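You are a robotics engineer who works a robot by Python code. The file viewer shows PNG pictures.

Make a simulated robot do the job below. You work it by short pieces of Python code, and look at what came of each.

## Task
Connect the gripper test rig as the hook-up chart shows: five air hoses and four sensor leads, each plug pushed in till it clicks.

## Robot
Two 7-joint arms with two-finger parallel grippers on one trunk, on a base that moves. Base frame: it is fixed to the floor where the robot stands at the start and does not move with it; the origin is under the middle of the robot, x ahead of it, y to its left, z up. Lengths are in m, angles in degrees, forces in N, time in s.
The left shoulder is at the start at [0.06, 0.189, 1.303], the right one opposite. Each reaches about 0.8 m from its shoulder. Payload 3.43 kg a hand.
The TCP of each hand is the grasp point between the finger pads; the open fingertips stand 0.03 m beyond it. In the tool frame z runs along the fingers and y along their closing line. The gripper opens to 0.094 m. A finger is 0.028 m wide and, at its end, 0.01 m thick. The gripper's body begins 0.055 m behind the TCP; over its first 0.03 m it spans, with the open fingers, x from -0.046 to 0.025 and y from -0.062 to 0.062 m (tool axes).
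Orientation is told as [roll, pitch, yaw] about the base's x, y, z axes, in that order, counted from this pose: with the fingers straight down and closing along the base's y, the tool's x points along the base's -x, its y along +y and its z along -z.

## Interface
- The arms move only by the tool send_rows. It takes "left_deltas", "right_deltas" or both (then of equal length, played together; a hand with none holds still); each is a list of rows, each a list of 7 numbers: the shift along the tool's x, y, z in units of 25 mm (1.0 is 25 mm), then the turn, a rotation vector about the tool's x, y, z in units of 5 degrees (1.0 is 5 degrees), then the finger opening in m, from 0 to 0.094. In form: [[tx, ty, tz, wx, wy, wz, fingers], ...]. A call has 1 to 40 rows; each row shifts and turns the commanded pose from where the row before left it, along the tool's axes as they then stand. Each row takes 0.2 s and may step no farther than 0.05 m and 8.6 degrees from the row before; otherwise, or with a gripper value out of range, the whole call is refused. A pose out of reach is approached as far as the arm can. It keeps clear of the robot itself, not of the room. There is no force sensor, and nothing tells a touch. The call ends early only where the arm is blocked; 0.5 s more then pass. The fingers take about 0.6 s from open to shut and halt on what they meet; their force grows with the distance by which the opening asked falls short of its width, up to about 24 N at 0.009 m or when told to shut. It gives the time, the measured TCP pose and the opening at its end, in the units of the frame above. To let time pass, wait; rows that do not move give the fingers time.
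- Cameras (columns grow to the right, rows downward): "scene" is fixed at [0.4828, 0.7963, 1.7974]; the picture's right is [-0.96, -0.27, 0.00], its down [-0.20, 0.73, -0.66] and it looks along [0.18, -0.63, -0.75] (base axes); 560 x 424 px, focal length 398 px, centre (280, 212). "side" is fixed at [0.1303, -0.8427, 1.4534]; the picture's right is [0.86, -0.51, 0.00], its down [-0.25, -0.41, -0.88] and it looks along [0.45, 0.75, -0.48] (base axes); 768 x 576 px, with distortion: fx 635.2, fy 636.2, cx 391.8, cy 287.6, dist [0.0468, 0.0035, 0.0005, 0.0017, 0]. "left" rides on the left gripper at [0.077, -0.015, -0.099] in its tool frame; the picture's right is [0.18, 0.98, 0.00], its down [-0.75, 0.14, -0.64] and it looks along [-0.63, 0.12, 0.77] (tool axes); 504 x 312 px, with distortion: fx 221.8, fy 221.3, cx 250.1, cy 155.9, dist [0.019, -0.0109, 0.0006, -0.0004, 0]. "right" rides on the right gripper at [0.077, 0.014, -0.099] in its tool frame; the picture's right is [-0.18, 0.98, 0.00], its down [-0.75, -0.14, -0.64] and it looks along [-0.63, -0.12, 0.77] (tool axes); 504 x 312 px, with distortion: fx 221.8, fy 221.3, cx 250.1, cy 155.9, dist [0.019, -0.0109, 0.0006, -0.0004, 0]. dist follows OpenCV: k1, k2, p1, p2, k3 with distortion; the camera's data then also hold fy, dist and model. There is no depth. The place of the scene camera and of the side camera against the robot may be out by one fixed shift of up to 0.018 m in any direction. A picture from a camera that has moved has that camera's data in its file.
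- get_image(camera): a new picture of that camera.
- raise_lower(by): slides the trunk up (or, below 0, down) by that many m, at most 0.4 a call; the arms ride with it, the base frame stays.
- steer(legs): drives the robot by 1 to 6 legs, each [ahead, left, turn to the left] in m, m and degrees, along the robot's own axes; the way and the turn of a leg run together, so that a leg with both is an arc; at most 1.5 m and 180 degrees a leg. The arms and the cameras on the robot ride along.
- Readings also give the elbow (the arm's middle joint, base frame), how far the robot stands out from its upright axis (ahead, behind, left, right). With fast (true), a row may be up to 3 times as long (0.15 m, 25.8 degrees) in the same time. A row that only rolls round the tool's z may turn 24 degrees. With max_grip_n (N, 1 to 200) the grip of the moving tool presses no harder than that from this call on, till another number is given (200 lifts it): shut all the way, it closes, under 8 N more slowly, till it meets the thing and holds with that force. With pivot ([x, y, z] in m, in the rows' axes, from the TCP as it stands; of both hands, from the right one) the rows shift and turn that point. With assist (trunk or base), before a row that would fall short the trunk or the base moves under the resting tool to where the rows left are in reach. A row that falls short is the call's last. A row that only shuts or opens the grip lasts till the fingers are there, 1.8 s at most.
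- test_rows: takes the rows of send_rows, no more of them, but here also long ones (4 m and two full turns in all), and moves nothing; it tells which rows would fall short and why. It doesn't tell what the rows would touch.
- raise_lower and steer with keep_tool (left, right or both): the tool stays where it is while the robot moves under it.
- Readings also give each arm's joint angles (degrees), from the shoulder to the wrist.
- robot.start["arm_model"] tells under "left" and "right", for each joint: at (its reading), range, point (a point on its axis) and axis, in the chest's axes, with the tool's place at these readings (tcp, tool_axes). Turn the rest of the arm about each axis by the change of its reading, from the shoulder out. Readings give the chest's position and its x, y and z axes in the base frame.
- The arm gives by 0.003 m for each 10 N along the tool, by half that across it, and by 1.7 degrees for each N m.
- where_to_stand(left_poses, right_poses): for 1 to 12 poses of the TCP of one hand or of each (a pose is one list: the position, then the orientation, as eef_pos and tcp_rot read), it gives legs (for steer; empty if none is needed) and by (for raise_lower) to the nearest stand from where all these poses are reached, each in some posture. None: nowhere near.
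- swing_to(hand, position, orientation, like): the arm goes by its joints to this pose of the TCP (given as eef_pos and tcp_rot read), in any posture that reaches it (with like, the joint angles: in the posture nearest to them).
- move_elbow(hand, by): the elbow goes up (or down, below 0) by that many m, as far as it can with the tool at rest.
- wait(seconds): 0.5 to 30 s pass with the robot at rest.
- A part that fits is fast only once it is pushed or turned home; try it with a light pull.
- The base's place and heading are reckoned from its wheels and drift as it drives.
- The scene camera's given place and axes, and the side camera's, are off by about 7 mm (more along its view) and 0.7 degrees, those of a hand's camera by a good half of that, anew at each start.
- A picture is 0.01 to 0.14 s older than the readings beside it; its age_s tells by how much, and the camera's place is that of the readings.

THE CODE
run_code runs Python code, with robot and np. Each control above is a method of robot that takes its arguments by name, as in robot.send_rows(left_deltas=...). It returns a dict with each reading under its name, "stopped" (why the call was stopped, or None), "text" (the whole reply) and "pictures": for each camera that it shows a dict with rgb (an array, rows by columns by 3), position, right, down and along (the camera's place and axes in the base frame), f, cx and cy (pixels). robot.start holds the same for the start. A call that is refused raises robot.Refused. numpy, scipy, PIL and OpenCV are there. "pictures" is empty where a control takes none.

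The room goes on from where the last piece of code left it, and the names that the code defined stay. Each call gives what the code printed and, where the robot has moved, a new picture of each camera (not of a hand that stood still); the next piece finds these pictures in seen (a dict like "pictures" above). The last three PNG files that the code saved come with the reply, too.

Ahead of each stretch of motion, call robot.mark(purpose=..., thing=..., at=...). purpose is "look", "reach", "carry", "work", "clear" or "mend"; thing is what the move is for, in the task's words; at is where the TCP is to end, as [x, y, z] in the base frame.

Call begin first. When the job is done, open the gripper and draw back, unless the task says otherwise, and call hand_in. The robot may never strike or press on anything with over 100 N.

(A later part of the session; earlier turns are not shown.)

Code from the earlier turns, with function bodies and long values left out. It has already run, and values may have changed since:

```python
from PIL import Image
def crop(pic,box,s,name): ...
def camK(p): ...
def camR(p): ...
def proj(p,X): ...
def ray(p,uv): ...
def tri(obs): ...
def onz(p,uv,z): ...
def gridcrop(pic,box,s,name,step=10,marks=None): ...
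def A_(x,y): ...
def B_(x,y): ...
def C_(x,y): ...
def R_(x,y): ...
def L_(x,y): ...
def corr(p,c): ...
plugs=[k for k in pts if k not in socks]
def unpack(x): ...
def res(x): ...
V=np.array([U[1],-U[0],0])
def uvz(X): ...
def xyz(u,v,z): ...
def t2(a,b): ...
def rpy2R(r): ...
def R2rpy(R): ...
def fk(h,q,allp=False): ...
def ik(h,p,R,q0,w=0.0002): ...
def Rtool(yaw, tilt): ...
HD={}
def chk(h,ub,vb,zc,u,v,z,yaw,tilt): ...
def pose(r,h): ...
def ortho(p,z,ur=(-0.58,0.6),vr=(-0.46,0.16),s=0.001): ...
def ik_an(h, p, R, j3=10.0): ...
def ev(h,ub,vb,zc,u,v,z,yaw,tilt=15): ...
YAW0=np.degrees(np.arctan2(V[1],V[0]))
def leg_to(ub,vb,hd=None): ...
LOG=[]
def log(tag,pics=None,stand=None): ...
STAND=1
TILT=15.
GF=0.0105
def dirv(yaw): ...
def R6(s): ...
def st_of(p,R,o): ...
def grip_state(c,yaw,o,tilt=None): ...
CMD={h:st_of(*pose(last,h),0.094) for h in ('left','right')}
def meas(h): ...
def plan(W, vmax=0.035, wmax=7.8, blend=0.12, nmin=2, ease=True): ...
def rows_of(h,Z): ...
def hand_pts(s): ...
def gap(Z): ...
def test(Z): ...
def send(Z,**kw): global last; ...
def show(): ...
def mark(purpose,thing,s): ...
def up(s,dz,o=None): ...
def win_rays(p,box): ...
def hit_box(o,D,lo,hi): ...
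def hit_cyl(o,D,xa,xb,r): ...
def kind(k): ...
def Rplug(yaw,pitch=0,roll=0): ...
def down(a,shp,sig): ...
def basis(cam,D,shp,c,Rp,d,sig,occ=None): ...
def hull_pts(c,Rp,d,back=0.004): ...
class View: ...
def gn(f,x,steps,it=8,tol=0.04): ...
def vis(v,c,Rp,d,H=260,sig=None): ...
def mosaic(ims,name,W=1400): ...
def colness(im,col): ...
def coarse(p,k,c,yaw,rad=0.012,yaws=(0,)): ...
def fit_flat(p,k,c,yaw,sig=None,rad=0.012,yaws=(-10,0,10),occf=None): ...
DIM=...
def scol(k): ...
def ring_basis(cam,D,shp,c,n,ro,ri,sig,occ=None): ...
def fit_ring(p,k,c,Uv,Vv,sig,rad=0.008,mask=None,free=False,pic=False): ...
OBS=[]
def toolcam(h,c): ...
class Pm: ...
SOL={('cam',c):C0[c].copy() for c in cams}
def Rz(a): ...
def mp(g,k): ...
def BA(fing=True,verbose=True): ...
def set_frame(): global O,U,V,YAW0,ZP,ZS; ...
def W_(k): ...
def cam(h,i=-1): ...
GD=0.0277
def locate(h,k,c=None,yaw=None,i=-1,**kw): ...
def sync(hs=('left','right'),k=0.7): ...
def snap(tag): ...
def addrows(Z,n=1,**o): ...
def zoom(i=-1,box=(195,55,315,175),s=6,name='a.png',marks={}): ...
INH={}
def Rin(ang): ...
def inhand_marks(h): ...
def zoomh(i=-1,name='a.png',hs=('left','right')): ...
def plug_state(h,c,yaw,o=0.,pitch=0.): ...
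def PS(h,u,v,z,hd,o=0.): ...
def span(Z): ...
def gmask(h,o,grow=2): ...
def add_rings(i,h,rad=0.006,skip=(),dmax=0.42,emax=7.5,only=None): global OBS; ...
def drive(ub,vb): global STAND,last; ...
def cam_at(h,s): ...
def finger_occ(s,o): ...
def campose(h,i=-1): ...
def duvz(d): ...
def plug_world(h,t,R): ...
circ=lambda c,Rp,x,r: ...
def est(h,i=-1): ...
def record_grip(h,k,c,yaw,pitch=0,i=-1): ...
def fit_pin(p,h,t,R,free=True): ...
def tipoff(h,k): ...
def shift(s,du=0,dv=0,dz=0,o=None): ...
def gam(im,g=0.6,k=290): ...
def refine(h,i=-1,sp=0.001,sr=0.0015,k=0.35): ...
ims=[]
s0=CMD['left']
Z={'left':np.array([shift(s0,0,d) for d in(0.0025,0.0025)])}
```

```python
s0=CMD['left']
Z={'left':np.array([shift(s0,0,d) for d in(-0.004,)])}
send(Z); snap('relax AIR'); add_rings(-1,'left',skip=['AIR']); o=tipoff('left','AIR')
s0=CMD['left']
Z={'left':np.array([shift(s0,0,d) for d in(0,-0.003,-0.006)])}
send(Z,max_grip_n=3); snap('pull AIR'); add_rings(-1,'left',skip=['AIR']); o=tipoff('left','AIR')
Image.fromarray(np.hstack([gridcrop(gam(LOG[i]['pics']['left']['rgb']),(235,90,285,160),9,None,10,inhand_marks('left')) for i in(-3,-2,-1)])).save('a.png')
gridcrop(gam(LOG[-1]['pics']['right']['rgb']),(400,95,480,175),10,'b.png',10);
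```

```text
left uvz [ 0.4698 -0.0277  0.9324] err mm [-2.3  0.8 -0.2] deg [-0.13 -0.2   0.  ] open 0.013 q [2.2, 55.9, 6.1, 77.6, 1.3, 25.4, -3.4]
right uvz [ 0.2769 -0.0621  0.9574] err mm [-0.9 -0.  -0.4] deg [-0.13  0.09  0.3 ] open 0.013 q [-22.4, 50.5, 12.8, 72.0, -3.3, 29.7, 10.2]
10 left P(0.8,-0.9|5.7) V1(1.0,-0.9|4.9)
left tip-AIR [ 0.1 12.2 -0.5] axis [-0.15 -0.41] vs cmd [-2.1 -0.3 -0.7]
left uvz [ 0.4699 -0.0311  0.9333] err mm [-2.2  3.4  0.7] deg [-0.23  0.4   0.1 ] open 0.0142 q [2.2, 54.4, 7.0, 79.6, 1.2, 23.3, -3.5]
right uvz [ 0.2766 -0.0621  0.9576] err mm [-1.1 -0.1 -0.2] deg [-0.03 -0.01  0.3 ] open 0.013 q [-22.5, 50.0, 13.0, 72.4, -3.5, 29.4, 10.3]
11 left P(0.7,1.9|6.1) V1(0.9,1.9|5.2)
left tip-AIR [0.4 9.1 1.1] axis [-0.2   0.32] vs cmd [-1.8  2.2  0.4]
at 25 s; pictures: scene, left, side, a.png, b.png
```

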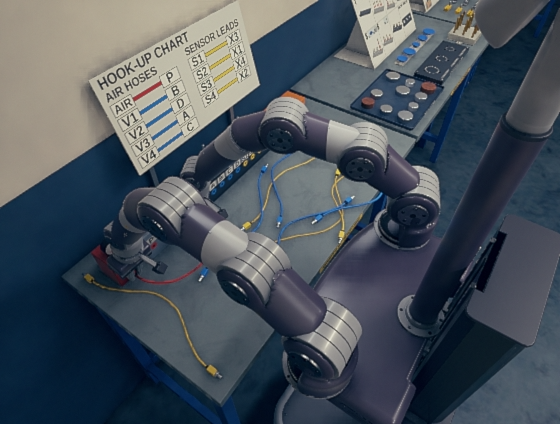

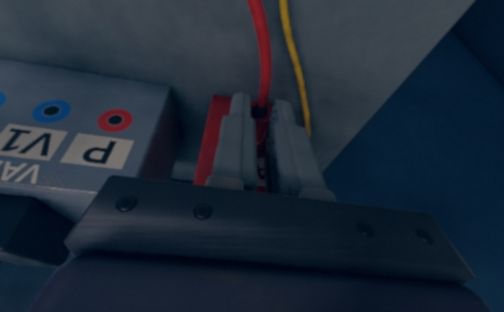

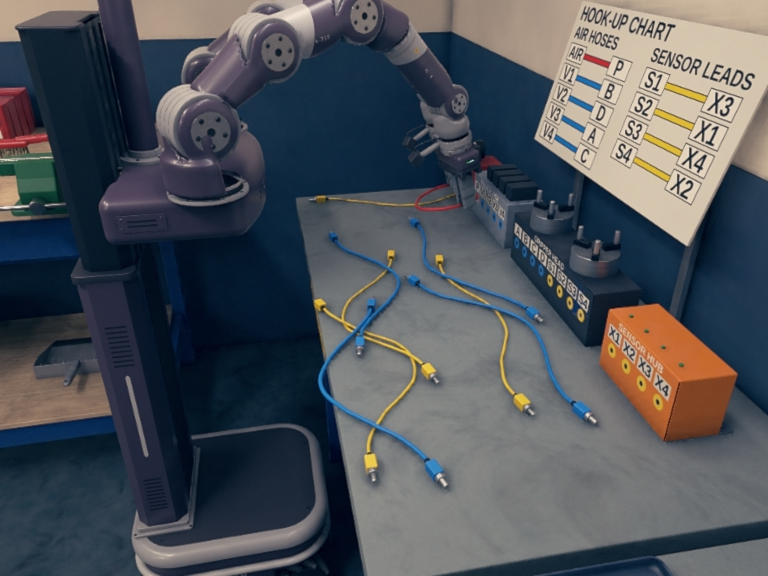

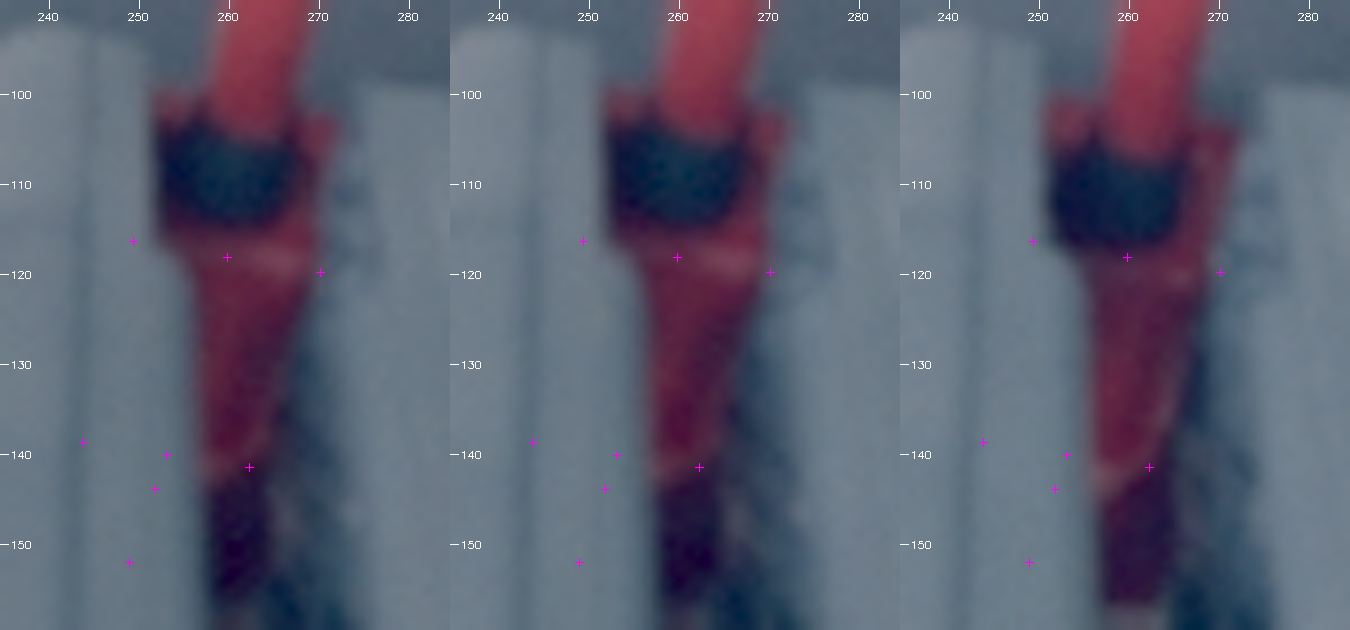

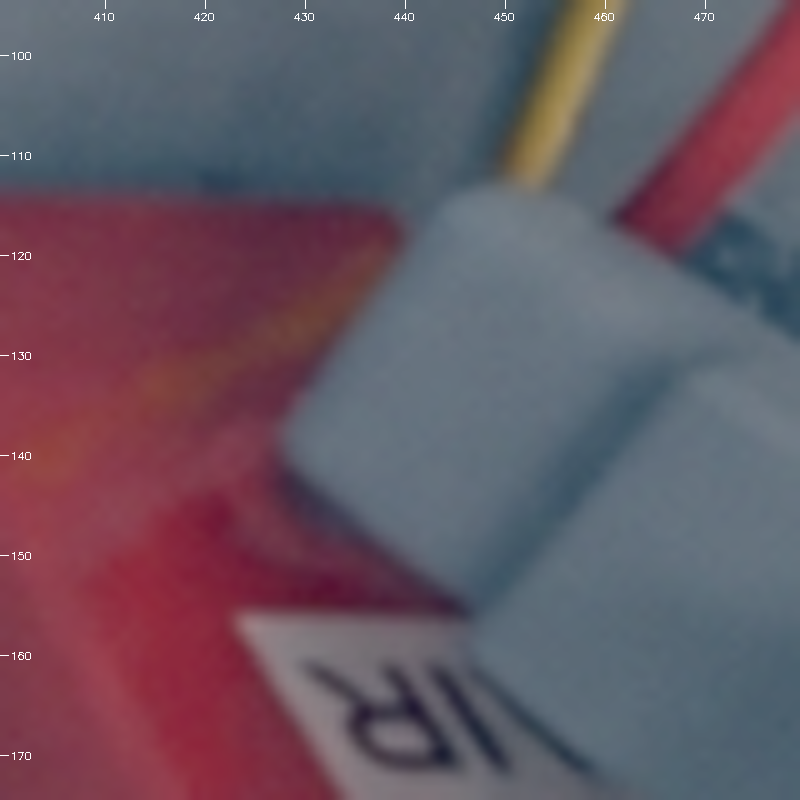

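```python
DIM['h'].update(lp=.012,lc=.0058)
def FS(u,v,z,hd,o,tilt=None): return grip_state(xyz(u,v,z),YAW0+hd,o,tilt)
def TIPL(h): d=DIM[kind(INH[h]['k'])]; return d['L']/2+d['lc']+d['lp']
def SO(h,k,gapv=0.008,dz=0): return plug_state(h,W_(k)-V*(TIPL(h)+gapv)+[0,0,dz],YAW0)
def cat(*Zs): return {h:np.vstack([z[h] for z in Zs]) for h in Zs[0]}
def plan_from(start,W,**kw):
    keep={h:CMD[h].copy() for h in CMD}; CMD.update({h:np.array(start[h],float) for h in start}); Z=plan(W,**kw); CMD.update(keep); return Z
sl=CMD['left']; sr=CMD['right']; fr=SO('right','P')
Z0={'left':np.array([shift(sl,o=0.032)]),'right':np.array([sr])}
Z1=plan_from({h:Z0[h][-1] for h in Z0},{'left':[shift(sl,0,-0.008,0.03,0.032),FS(0.545,-0.06,0.95,-12,0.036),FS(0.57,-0.055,0.945,-15,0.04)],'right':[shift(sr,0.005),PS('right',0.362,-0.052,0.912,3),fr]},vmax=0.028)
Z=addrows(cat(Z0,Z1),1); test(Z)
mark('carry','red air hose to P',fr); send(Z,max_grip_n=200); snap('standoff P')
add_rings(-1,'right',skip=['AIR'],emax=9); add_rings(-1,'left',skip=['AIR'],emax=9); o=tipoff('right','P')
pl,tl,Rl=refine('left'); pr,tr,Rr=refine('right'); c,Rp=plug_world('right',tr,Rr)
x,e,im=fit_pin(pl,'right',tr,Rr,False); print(x*1000,e)
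gridcrop(gam(LOG[-1]['pics']['left']['rgb']),(10,60,190,170),7.5,'a.png',10,proj(pl,np.vstack([circ(c,Rp,TIPL('right'),.004),[W_('P')]]))); zoomh(-1,'b.png',('right',))
```

```text
rows 9 gap 0.058 every row is in reach
left uvz [ 0.572  -0.0633  0.9731] err mm [-0.7  1.8  0.4] deg [ 0.26 -0.1  -0.2 ] open 0.0399 q [16.4, 47.6, 8.0, 82.6, 15.8, 29.8, -44.0]
right uvz [ 0.3744 -0.0479  0.9345] err mm [-0.5 -0.5  1.9] deg [ 0.26 -0.12 -0.2 ] open 0.013 q [-32.7, 69.4, 4.4, 49.0, -11.6, 45.0, 39.8]
12 right V2(1.4,0.9|5.9) V3(1.5,0.7|5.5) V4(1.7,0.7|4.5)
12 left P(1.2,0.1|4.0) V1(-1.6,4.0|6.5)
right tip-P [ 0.4 -8.5  0.5] axis [ 0.05 -0.01] vs cmd [ 0.5 -0.5  0.5]
[ 0.2124 -0.4774] 7.12913306011017
at 28 s; pictures: scene, right, left, side, a.png, b.png
```

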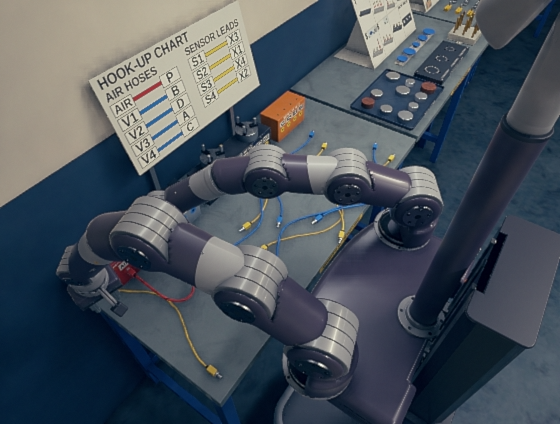

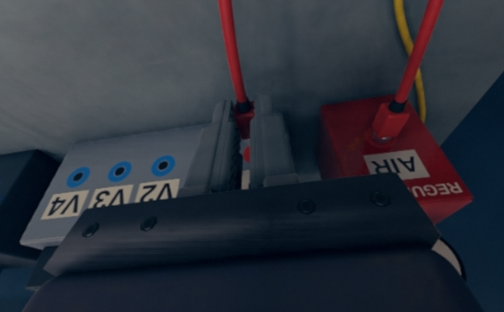

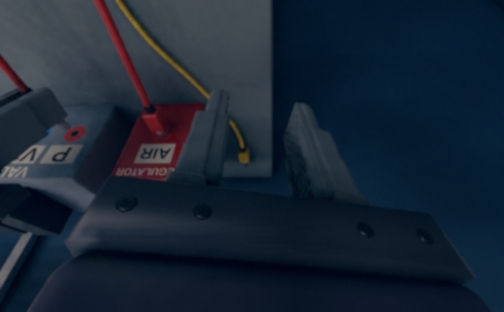

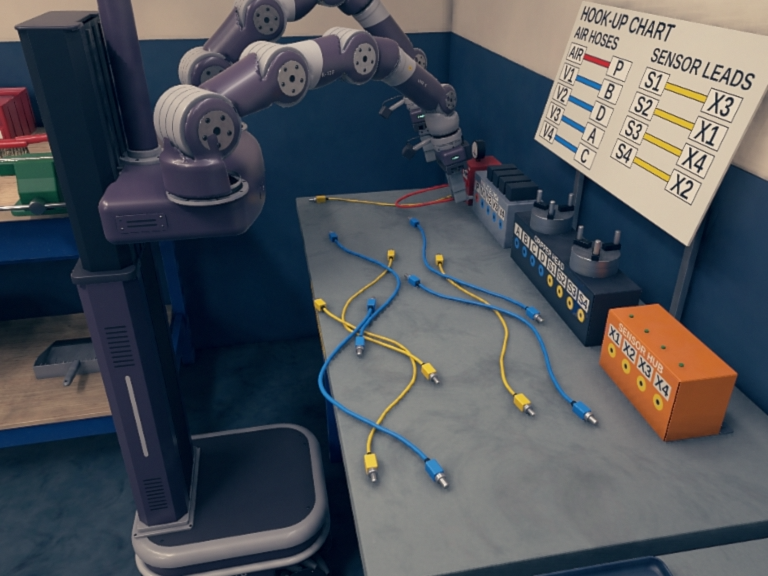

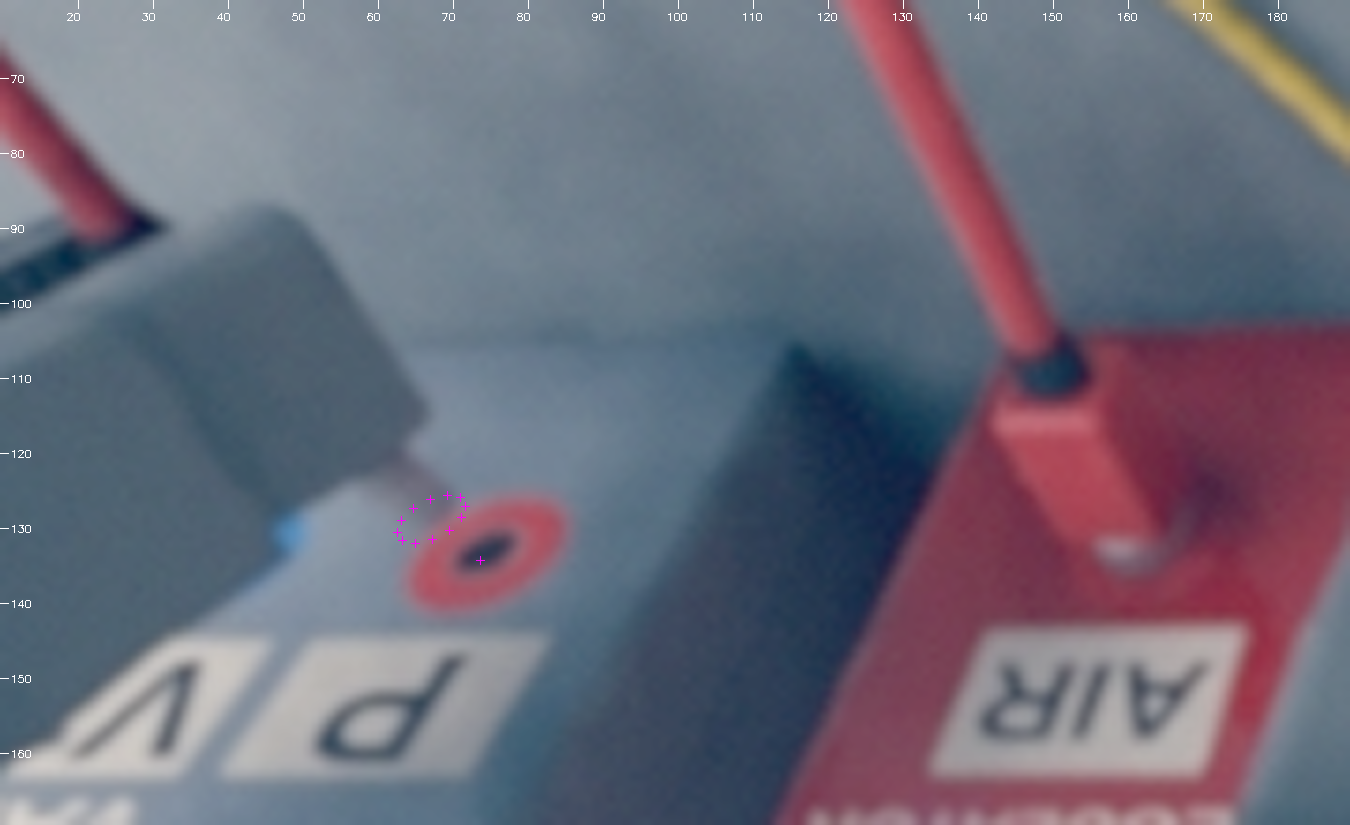

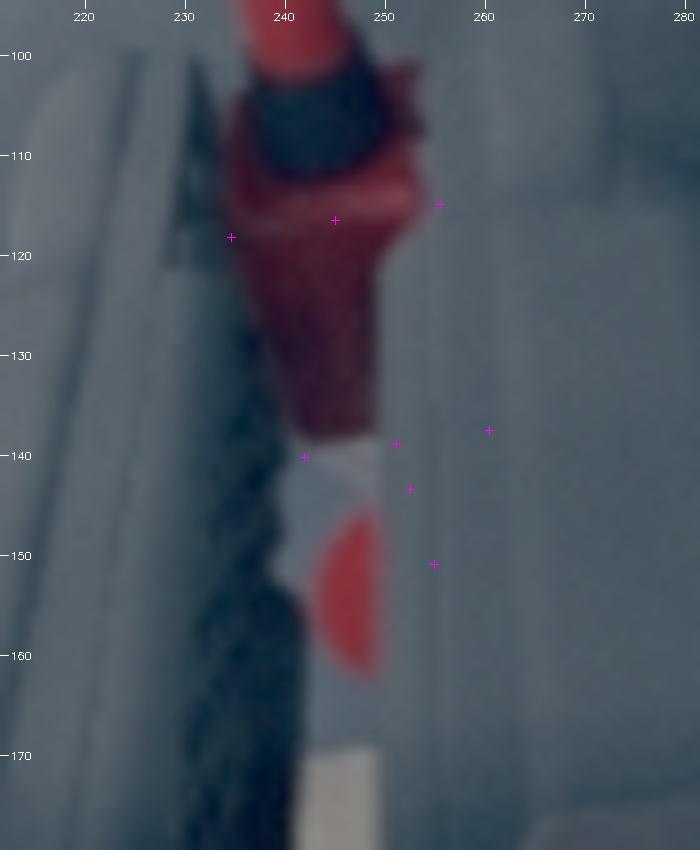

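```python
OBS=[o for o in OBS if not(o[0]==12 and o[1]=='left' and o[2]=='V1')]
INH['right']['g']=INH['right']['g']+Rin(INH['right']['ang'])@[-0.0004,0,-0.0004]
def push(jobs,over=0.004,name='plug'):
    # jobs: {hand:(socket,offset)}
    Z={}
    for h,(k,o) in jobs.items():
        s0=shift(CMD[h],-o[0],-o[1],-o[2]); lp=DIM[kind(INH[h]['k'])]['lp']; a=o[1]
        ds=[min(a*0.6,-0.003),-0.0012,0.003,0.008,lp+0.001,lp+over,lp+over,lp+0.0003]
        Z[h]=np.array([shift(s0,0,d) for d in ds])
    h=list(jobs)[0]; mark('work',name+' into '+' and '.join(j[0] for j in jobs.values()),Z[h][-1]); send(Z); snap('pushed '+' '.join(j[0] for j in jobs.values()))
USED=['AIR']
def check(jobs,name='a.png',extra=()):
    out={}; ims=[]
    for h,k in jobs.items():
        add_rings(-1,h,skip=USED+list(jobs.values())+list(extra),emax=9); out[h]=tipoff(h,k)
        bx=(235,90,285,165) if h=='left' else (220,90,270,165)
        ims+=[gridcrop(gam(LOG[i]['pics'][h]['rgb']),bx,7,None,10,inhand_marks(h)) for i in(-2,-1)]
    mosaic(ims,name); return out
def pull(jobs,name='plug'):
    Z={h:np.array([shift(CMD[h],0,d) for d in(0,-0.003,-0.006)]) for h in jobs}
    h=list(jobs)[0]; mark('work','light pull on '+name+' in '+' and '.join(jobs.values()),Z[h][-1]); send(Z,max_grip_n=3); snap('pulled '+' '.join(jobs.values()))
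o=tipoff('right','P'); push({'right':('P',o)},name='red air hose plug'); check({'right':'P'})
```

```text
right tip-P [ 0.4 -8.9  0.1] axis [ 0.05 -0.01] vs cmd [ 0.5 -0.5  0.5]
left uvz [ 0.5716 -0.0642  0.9736] err mm [-1.1  0.9  0.9] deg [ 0.26 -0.1  -0.2 ] open 0.0399 q [16.3, 47.5, 8.0, 82.7, 15.7, 29.8, -43.9]
right uvz [ 0.3749 -0.0266  0.9311] err mm [ 0.4 -0.4 -1.3] deg [ 0.06 -0.02  0.2 ] open 0.013 q [-31.5, 76.7, 0.0, 40.0, -10.1, 50.6, 37.0]
13 right V2(0.2,-0.7|6.6) V3(0.2,-0.7|6.0) V4(0.2,-0.9|5.4)
right tip-P [-0.2 12.6 -1.1] axis [-0.08 -0.02] vs cmd [ 0.3 -0.2 -0.5]
at 30 s; pictures: scene, right, side, a.png
```

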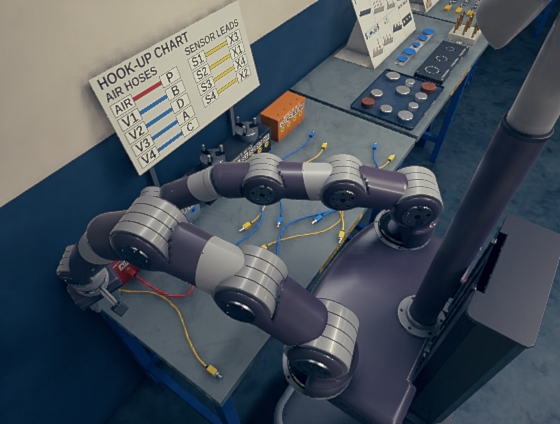

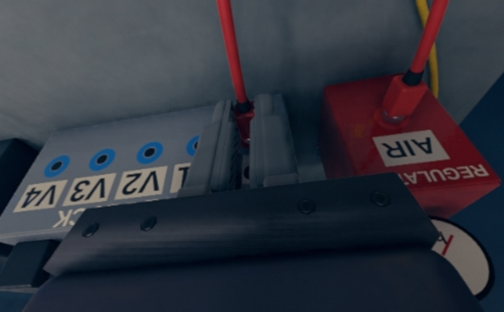

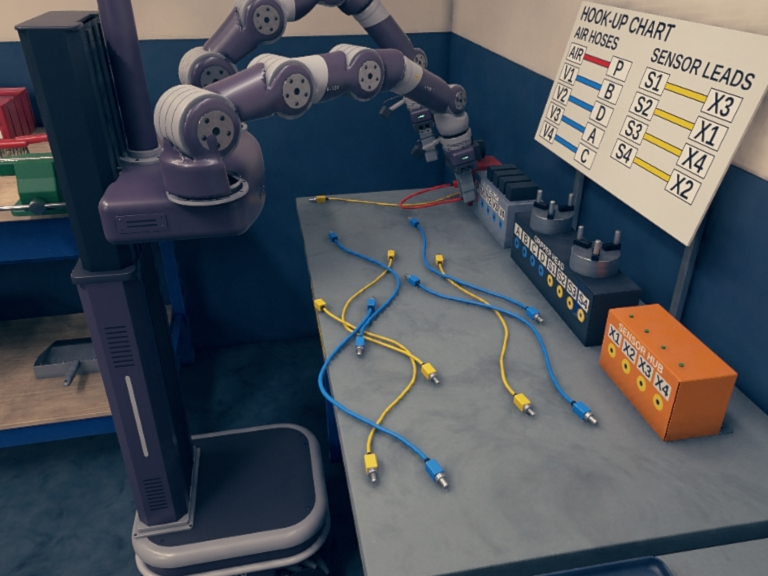

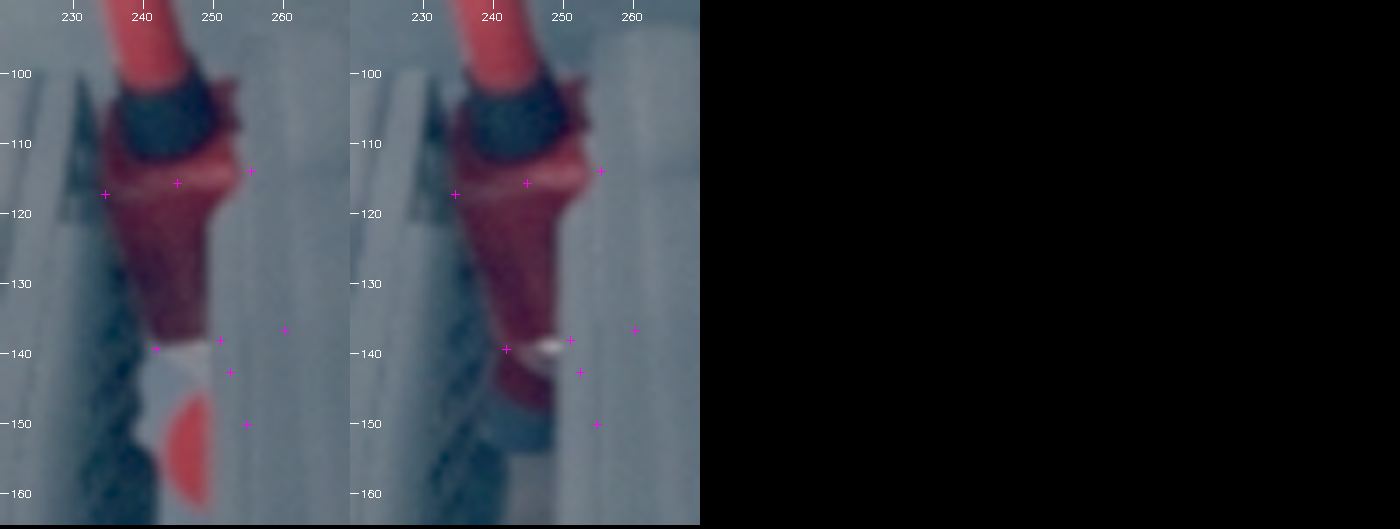

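```python
pull({'right':'P'},'red air hose plug'); check({'right':'P'}); USED.append('P')
Image.fromarray(ortho(corr(LOG[-1]['pics']['side'],SOL['cam','side']),0.866)).save('b.png')
```

```text
left uvz [ 0.5718 -0.0647  0.9738] err mm [-0.9  0.4  1.1] deg [ 0.26 -0.1  -0.2 ] open 0.0399 q [16.3, 47.3, 8.1, 82.9, 15.8, 29.7, -44.0]
right uvz [ 0.3751 -0.0317  0.9321] err mm [ 0.7  0.5 -0.3] deg [0.06 0.28 0.  ] open 0.0143 q [-31.8, 74.3, 1.5, 42.7, -10.7, 48.7, 38.0]
14 right V2(0.6,-1.3|6.3) V3(0.6,-1.3|6.3) V4(0.5,-1.4|5.1)
right tip-P [-0.1  8.2  0.2] axis [-0.11  0.29] vs cmd [0.5 1.3 0.5]
at 31 s; pictures: scene, right, side, a.png, b.png
```

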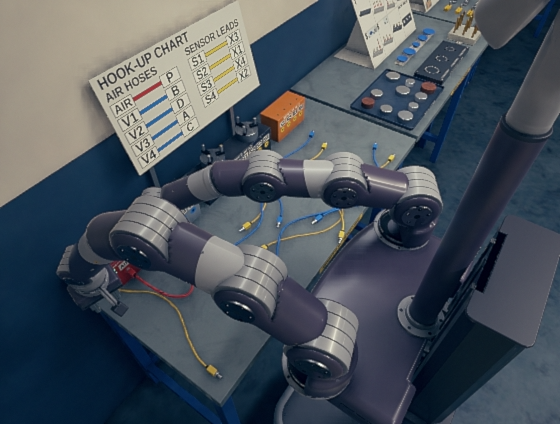

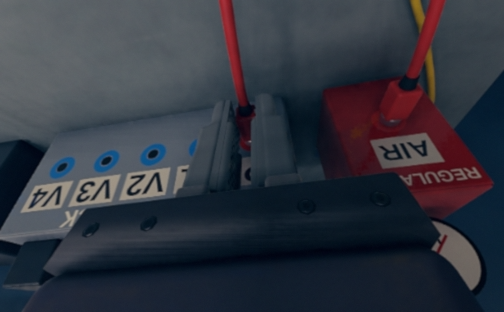

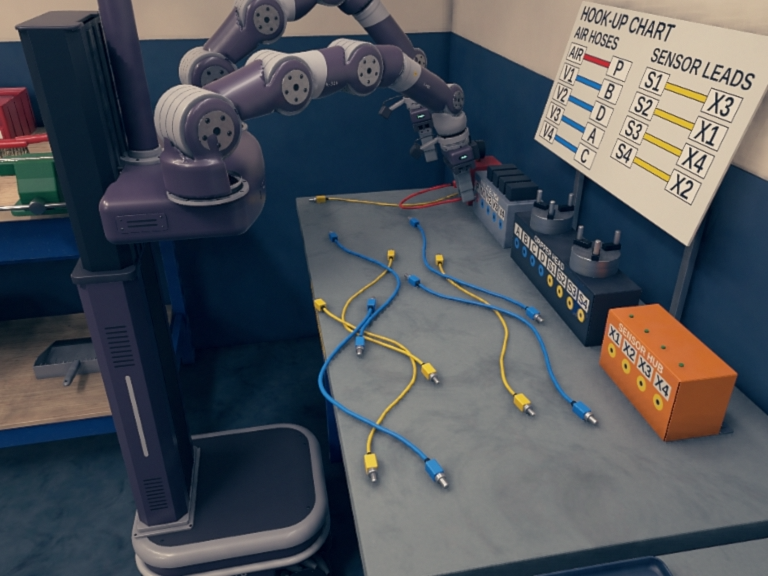

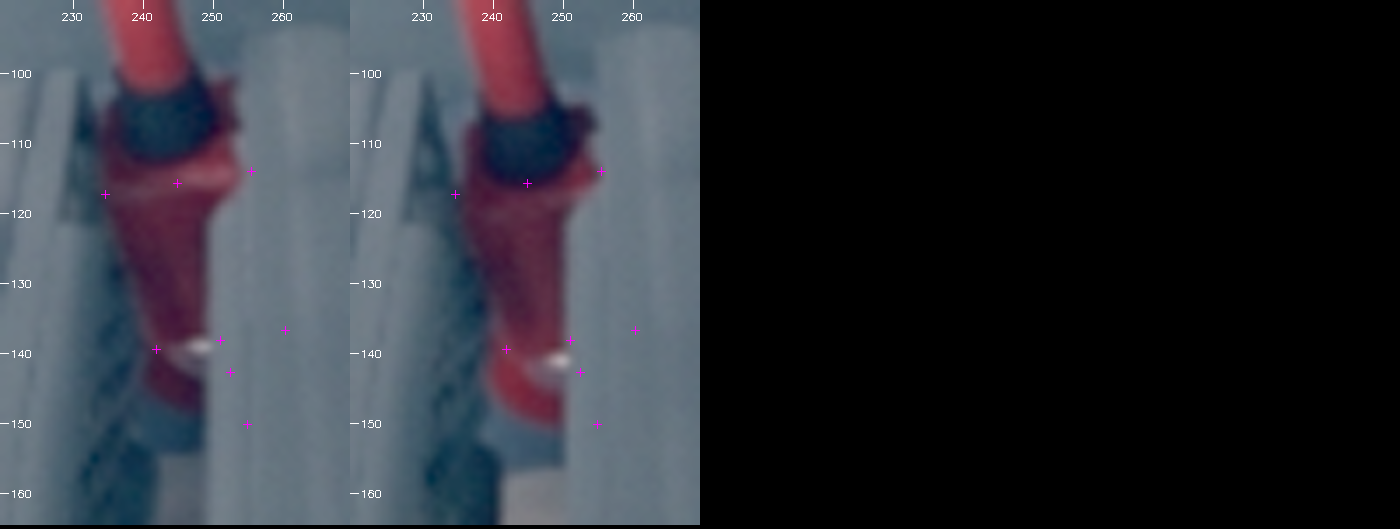

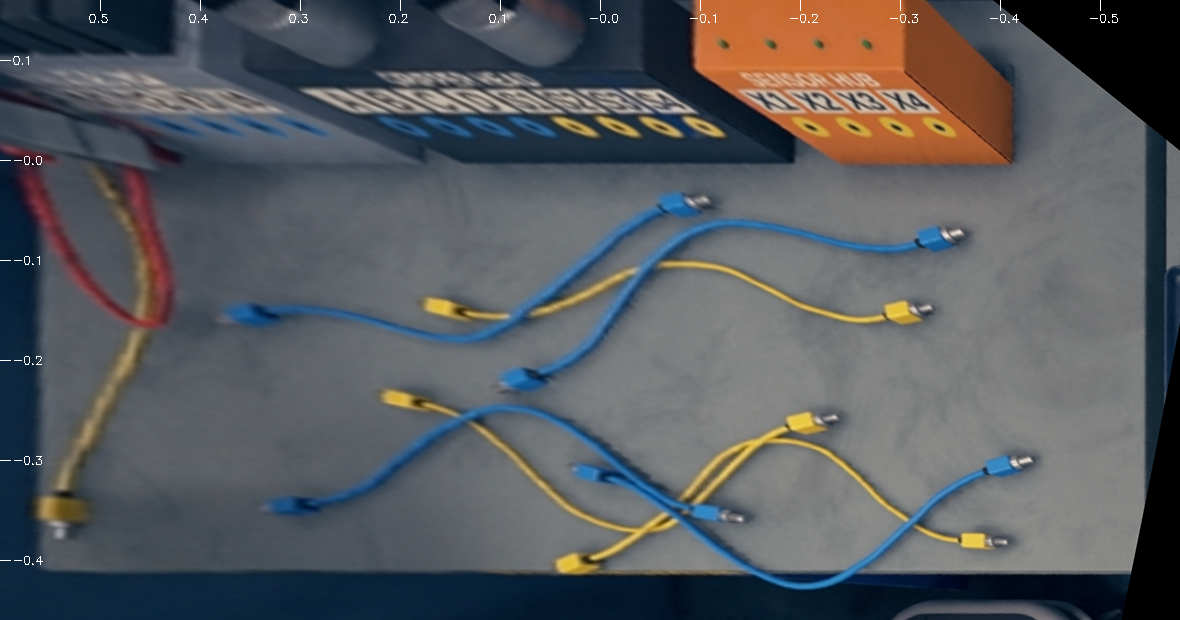

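```python
for h,ps_ in (('left',[(109,174.5),(432,212)]),('right',[(397,172),(80,209)])):
    tc=toolcam(h,SOL['cam',h]); print(h,[onz(tc,uv,-0.055).round(4) for uv in ps_])
# side view of the right hand at the red grasp
pd=corr(LOG[3]['pics']['side'],SOL['cam','side']); t,R=est('right',3)
def boxpts(x,y,z): return np.array([[a,b,c] for a in x for b in y for c in z])
mk=np.vstack([boxpts((-.02,.02),(-.045,.045),(-.055,-.075)),boxpts((-.03,),(-.045,.045),(-.075,-.1))])@R.T+t
c1=gridcrop(pd,(455,350,590,520),5,None,10,proj(pd,mk))
pr=corr(LOG[4]['pics']['right'],SOL['cam','right']+SOL['img',4,'right']); keep=STAND; STAND=1; set_frame()
o1=ortho(pr,0.8645,(-0.2,0.05),(-0.15,0.02),0.0004); pl=corr(LOG[4]['pics']['left'],SOL['cam','left']+SOL['img',4,'left']); o2=ortho(pl,0.8645,(-0.2,0.05),(-0.15,0.02),0.0004)
for uv in [(39,124),(46,128)]:
    o,v=ray(pl,uv); print('head top edge',uvz(o+v*((W_('D')-o)@V)/(v@V)))
print(uvz(W_('b1b')),[ (o[0],o[1],round(o[5]-YAW0,1)) for o in OBS if o[2]=='b1b'],[ (o[0],o[1],round(o[5]-YAW0,1)) for o in OBS if o[2]=='b1a'])
STAND=keep; set_frame()
mosaic([c1,np.vstack([o1,o2])],'a.png')
```

```text
left [array([ 0.0235, -0.0478, -0.055 ]), array([ 0.0245,  0.0486, -0.055 ])]
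right [array([ 0.0244,  0.0474, -0.055 ]), array([ 0.0246, -0.0486, -0.055 ])]
head top edge [-0.1852 -0.      0.9563]
head top edge [-0.1755 -0.      0.9606]
[-0.0815 -0.0448  0.8658] [(0, 'side', np.float64(-74.6)), (0, 'scene', np.float64(-78.8)), (1, 'left', np.float64(-74.9)), (1, 'right', np.float64(-74.9)), (2, 'left', np.float64(-78.3)), (4, 'left', np.float64(-79.4)), (4, 'right', np.float64(-79.0))] [(0, 'side', np.float64(97.9)), (0, 'scene', np.float64(102.9)), (0, 'right', np.float64(99.7)), (1, 'left', np.float64(105.1))]
at 31 s; pictures: a.png
```

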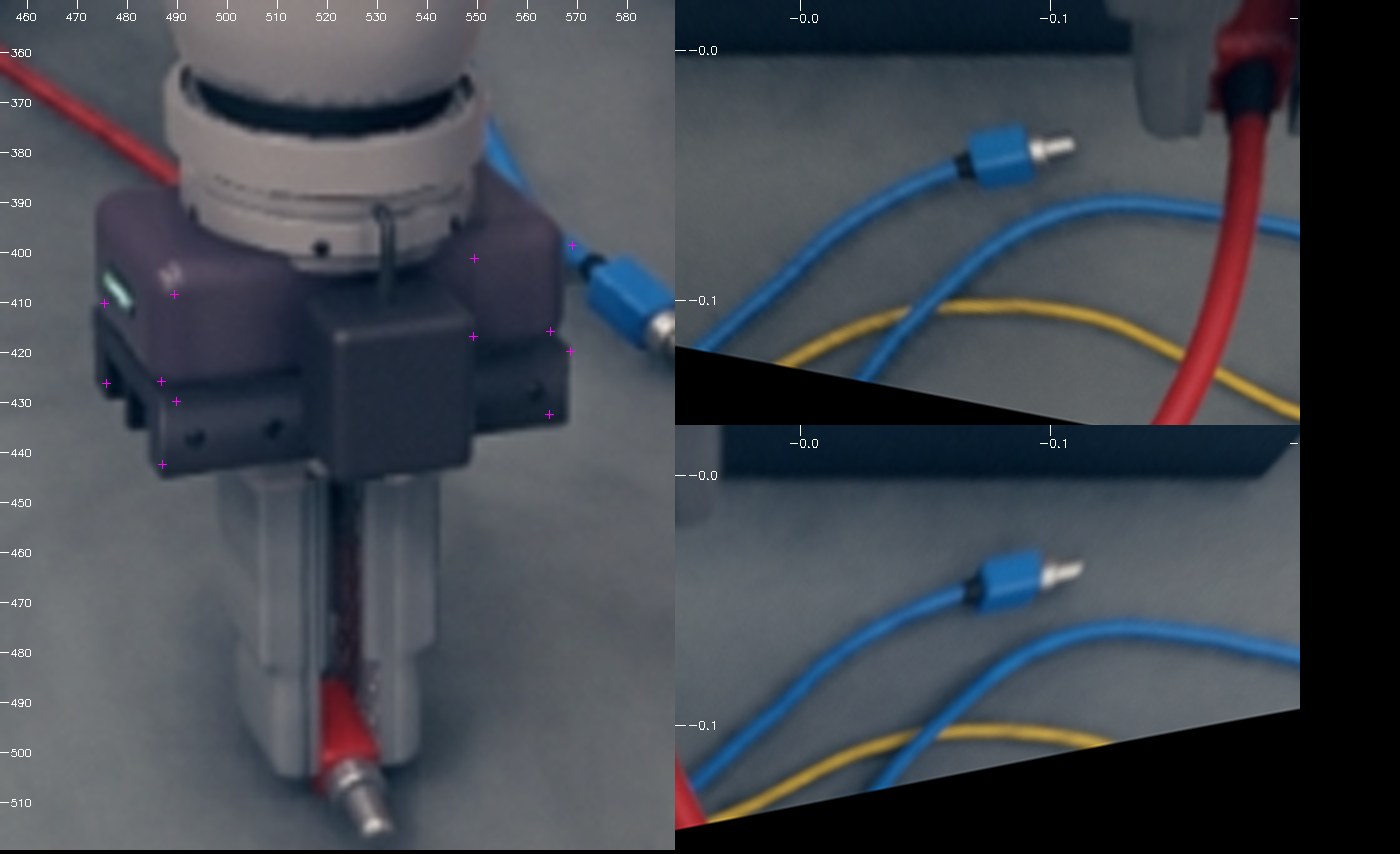

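```python
for k in plugs:
    ys=[o[5]-np.degrees(SOL['stand',LOG[o[0]]['stand']][2]) for o in OBS if o[2]==k and o[5] is not None]
    if ys: HD[k]=float(np.median(ys))
print({k:round(v) for k,v in HD.items()})
GNOM=Rtool(0,TILT).T@np.array([GF,0,-GD])
def grip_state(c,yaw,o,tilt=None,roll=0):
    s=np.array([0,0,0,yaw,TILT if tilt is None else tilt,roll,o]); s[:3]=np.array(c)-R6(s)@GNOM; return s
def solid_pts(s):
    o=s[6]/2 if s[6]>0.013 else 0.0065
    P_=np.vstack([boxpts((-.024,.024),(-.048,0,.048),(-.055,-.1)),boxpts((-.046,),(-.018,.018),(-.057,-.1)),boxpts((-.014,.014),(-o-.011,o+.011),(.0303,)),boxpts((-.015,.015),(-o-.017,o+.017),(.004,-.05))])
    return np.array([uvz(x) for x in P_@R6(s).T+s[:3]])
def rig_clear(Z):
    out={}
    boxes=[((-.41,.505),(0,.2),(.8,.957)),((.19,.36),(.012,.2),(.8,.984)),((.445,.495),(.017,.1),(.8,1.012)),((-.15,.12),(.028,.2),(.8,1.008)),((-.26,.29),(.085,.3),(1.05,1.4))]
    for h in Z:
        m=1;zm=9
        for s in Z[h]:
            q=solid_pts(s); zm=min(zm,q[:,2].min())
            for b in boxes:
                b=np.array(b); dd=np.maximum(b[:,0]-q,q-b[:,1]); m=min(m,np.where(dd.max(1)<0,dd.max(1),np.linalg.norm(np.maximum(dd,0),axis=1)).min())
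        out[h]=(round(float(m),4),round(float(zm-(ZP-0.0065)),4))
    return out
def test(Z):
    r=robot.test_rows(**{h+'_deltas':rows_of(h,Z[h]) for h in Z}); print('rows',len(next(iter(Z.values()))),'gap %.3f'%gap(Z),'rig/table',rig_clear(Z),r['text'])
for roll in(0,-6,6):
    g=grip_state(W_('b1b'),YAW0-79,0.024,roll=roll); print(roll,rig_clear({'right':[g]}))
```

```text
{'r1': 92, 'r2': -88, 'b1a': 101, 'b1b': -78, 'b2a': 114, 'b2b': -76, 'b3a': 98, 'b3b': -98, 'b4a': 71, 'b4b': -73, 'y1a': 79, 'y1b': -79, 'y2a': 77, 'y2b': -76, 'y3a': 109, 'y3b': -91, 'y4a': 177}
0 {'right': (-0.002, 0.0013)}
-6 {'right': (-0.0094, -0.001)}
6 {'right': (0.0072, -0.001)}
at 31 s; pictures: none, as the robot has not moved
```

```python
sync(('left',)); sl=CMD['left']; sr=CMD['right']
gl=grip_state(W_('b1a'),YAW0+HD['b1a'],0.032); gr=up(grip_state(W_('b1b'),YAW0-79,0.028,roll=6),0.0013)
Z0={'left':np.array([sl]),'right':np.array([shift(sr,o=0.032)])}
Z1=plan_from({h:Z0[h][-1] for h in Z0},{'left':[shift(sl,0,-0.01,0.005),FS(0.50,-0.12,0.97,30,0.036),up(gl,0.06)],'right':[shift(sr,0,-0.012,0.035,0.032),FS(0.17,-0.10,0.96,-35,0.03),up(gr,0.05)]},vmax=0.04)
Z=addrows(cat(Z0,Z1),1); test(Z)
```

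```text
rows 20 gap 0.068 rig/table {'left': (0.0608, 0.0611), 'right': (0.0108, 0.0403)} every row is in reach
at 31 s; pictures: scene, side
```

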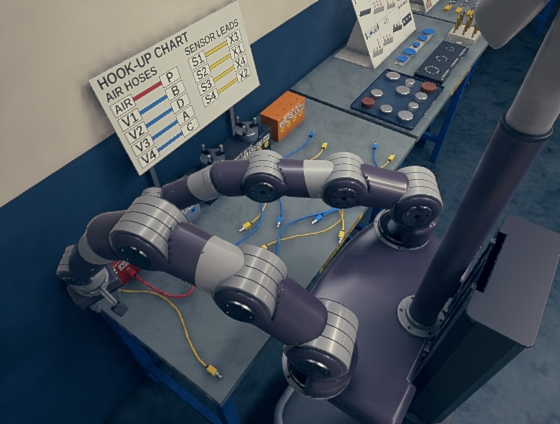

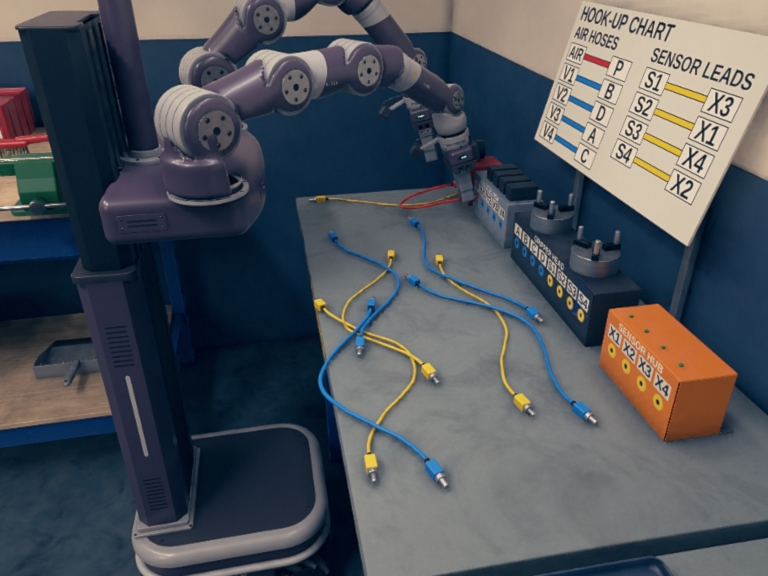

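```python
def rel_rows(h,o=0.031):
    s=CMD[h]; return np.array([shift(s,o=o),shift(s,0,-0.004,0.018,o)])
def hold_rows(h,n): return np.array([CMD[h]]*n)
Z0={'left':hold_rows('left',2),'right':rel_rows('right')}
Z1=plan_from({h:Z0[h][-1] for h in Z0},{'left':[shift(sl,0,-0.005,0.005),FS(0.50,-0.12,0.97,30,0.036),up(gl,0.06)],'right':[shift(sr,-0.004,-0.016,0.042,0.031),FS(0.17,-0.10,0.96,-35,0.03),up(gr,0.05)]},vmax=0.04)
Z=addrows(cat(Z0,Z1),1)
mark('reach','blue air hose plugs',gl); send(Z,max_grip_n=200); snap('hover b1')
add_rings(-1,'right',skip=USED,emax=9)
cl,yl,i1=locate('left','b1a'); cr,yr,i2=locate('right','b1b'); mosaic([i1,i2],'a.png')
print(uvz(W_('b1a')),uvz(W_('b1b')))
```

```text
left uvz [ 0.3363 -0.1529  0.9538] err mm [ 0.  -0.1  0.5] deg [-0.14  0.3  -0.3 ] open 0.0331 q [-21.5, 42.9, 18.3, 81.0, -17.8, 47.1, 135.9]
right uvz [-0.0722 -0.0483  0.9451] err mm [-0.4  1.6  0.4] deg [ 0.16 -0.1  -0.3 ] open 0.0287 q [11.2, 50.7, 17.4, 66.6, -19.9, 35.6, 82.1]
15 right S1(1.2,1.1|6.3) S2(1.6,1.0|8.4)
left b1a [ 0.3463 -0.1529  0.8656] head 105.7 rms 5.0
right b1b [-0.0807 -0.044   0.8658] head -80.2 rms 8.6
[ 0.3465 -0.1549  0.8656] [-0.0815 -0.0448  0.8658]
at 36 s; pictures: scene, right, left, side, a.png
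```

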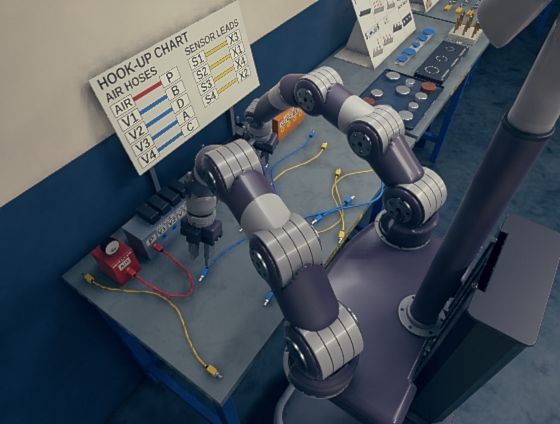

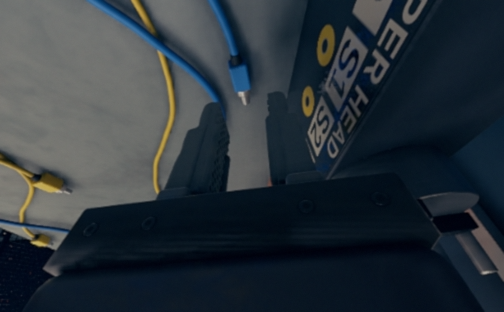

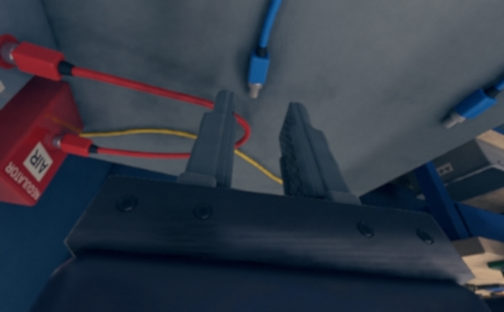

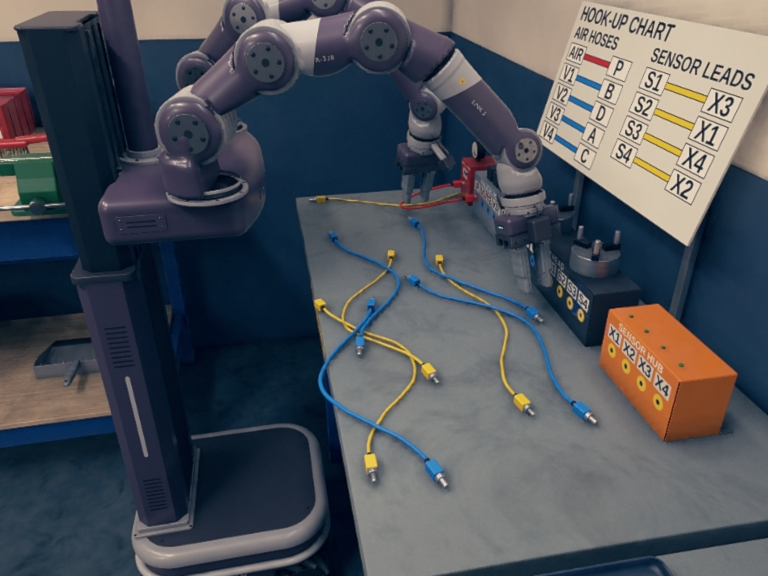

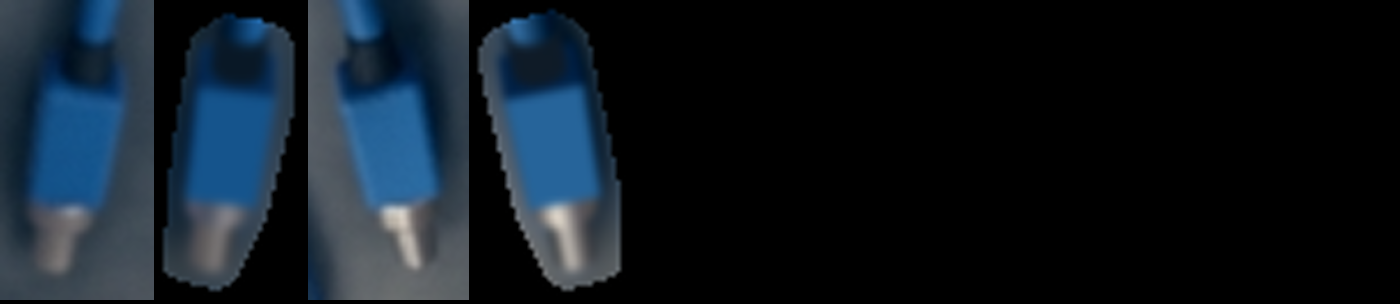

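```python
def grasp(G,thing,vmax=0.018):
    sync(tuple(G),0.6)
    Z=plan({h:[up(G[h],0.022),G[h]] for h in G},vmax=vmax); addrows(Z,1); addrows(Z,1,**{h:0 for h in G}); print('gap %.3f'%gap(Z),rig_clear(Z))
    mark('reach',thing,list(G.values())[0]); send(Z,max_grip_n=200); snap('grip '+thing)
grasp({'left':grip_state(cl,yl,0.028),'right':up(grip_state(cr,yr,0.023,roll=6),0.0013)},'blue air hose plugs')
record_grip('left','b1a',cl,yl); record_grip('right','b1b',cr+[0,0,0.0006],yr); zoomh()
```

```text
gap 0.142 {'left': (0.0937, 0.0011), 'right': (0.0063, 0.0004)}
left uvz [ 0.3354 -0.1511  0.8941] err mm [-0.8 -1.   0.8] deg [-0.09  0.2   0.2 ] open 0.0129 q [-21.0, 51.9, 19.4, 74.9, -17.4, 44.4, 140.1]
right uvz [-0.0717 -0.0488  0.8954] err mm [-0.8 -0.   0.7] deg [ 0.43 -0.1  -0.2 ] open 0.013 q [11.1, 57.3, 18.7, 62.6, -22.2, 32.2, 86.0]
left b1a plug in tool mm [-3.1 -0.5 30.5] axis angle 15.15 yaw off 0.1
right b1b plug in tool mm [-3.2  0.7 29.9] axis angle 14.82 yaw off -1.8
at 38 s; pictures: scene, right, left, side, a.png
```

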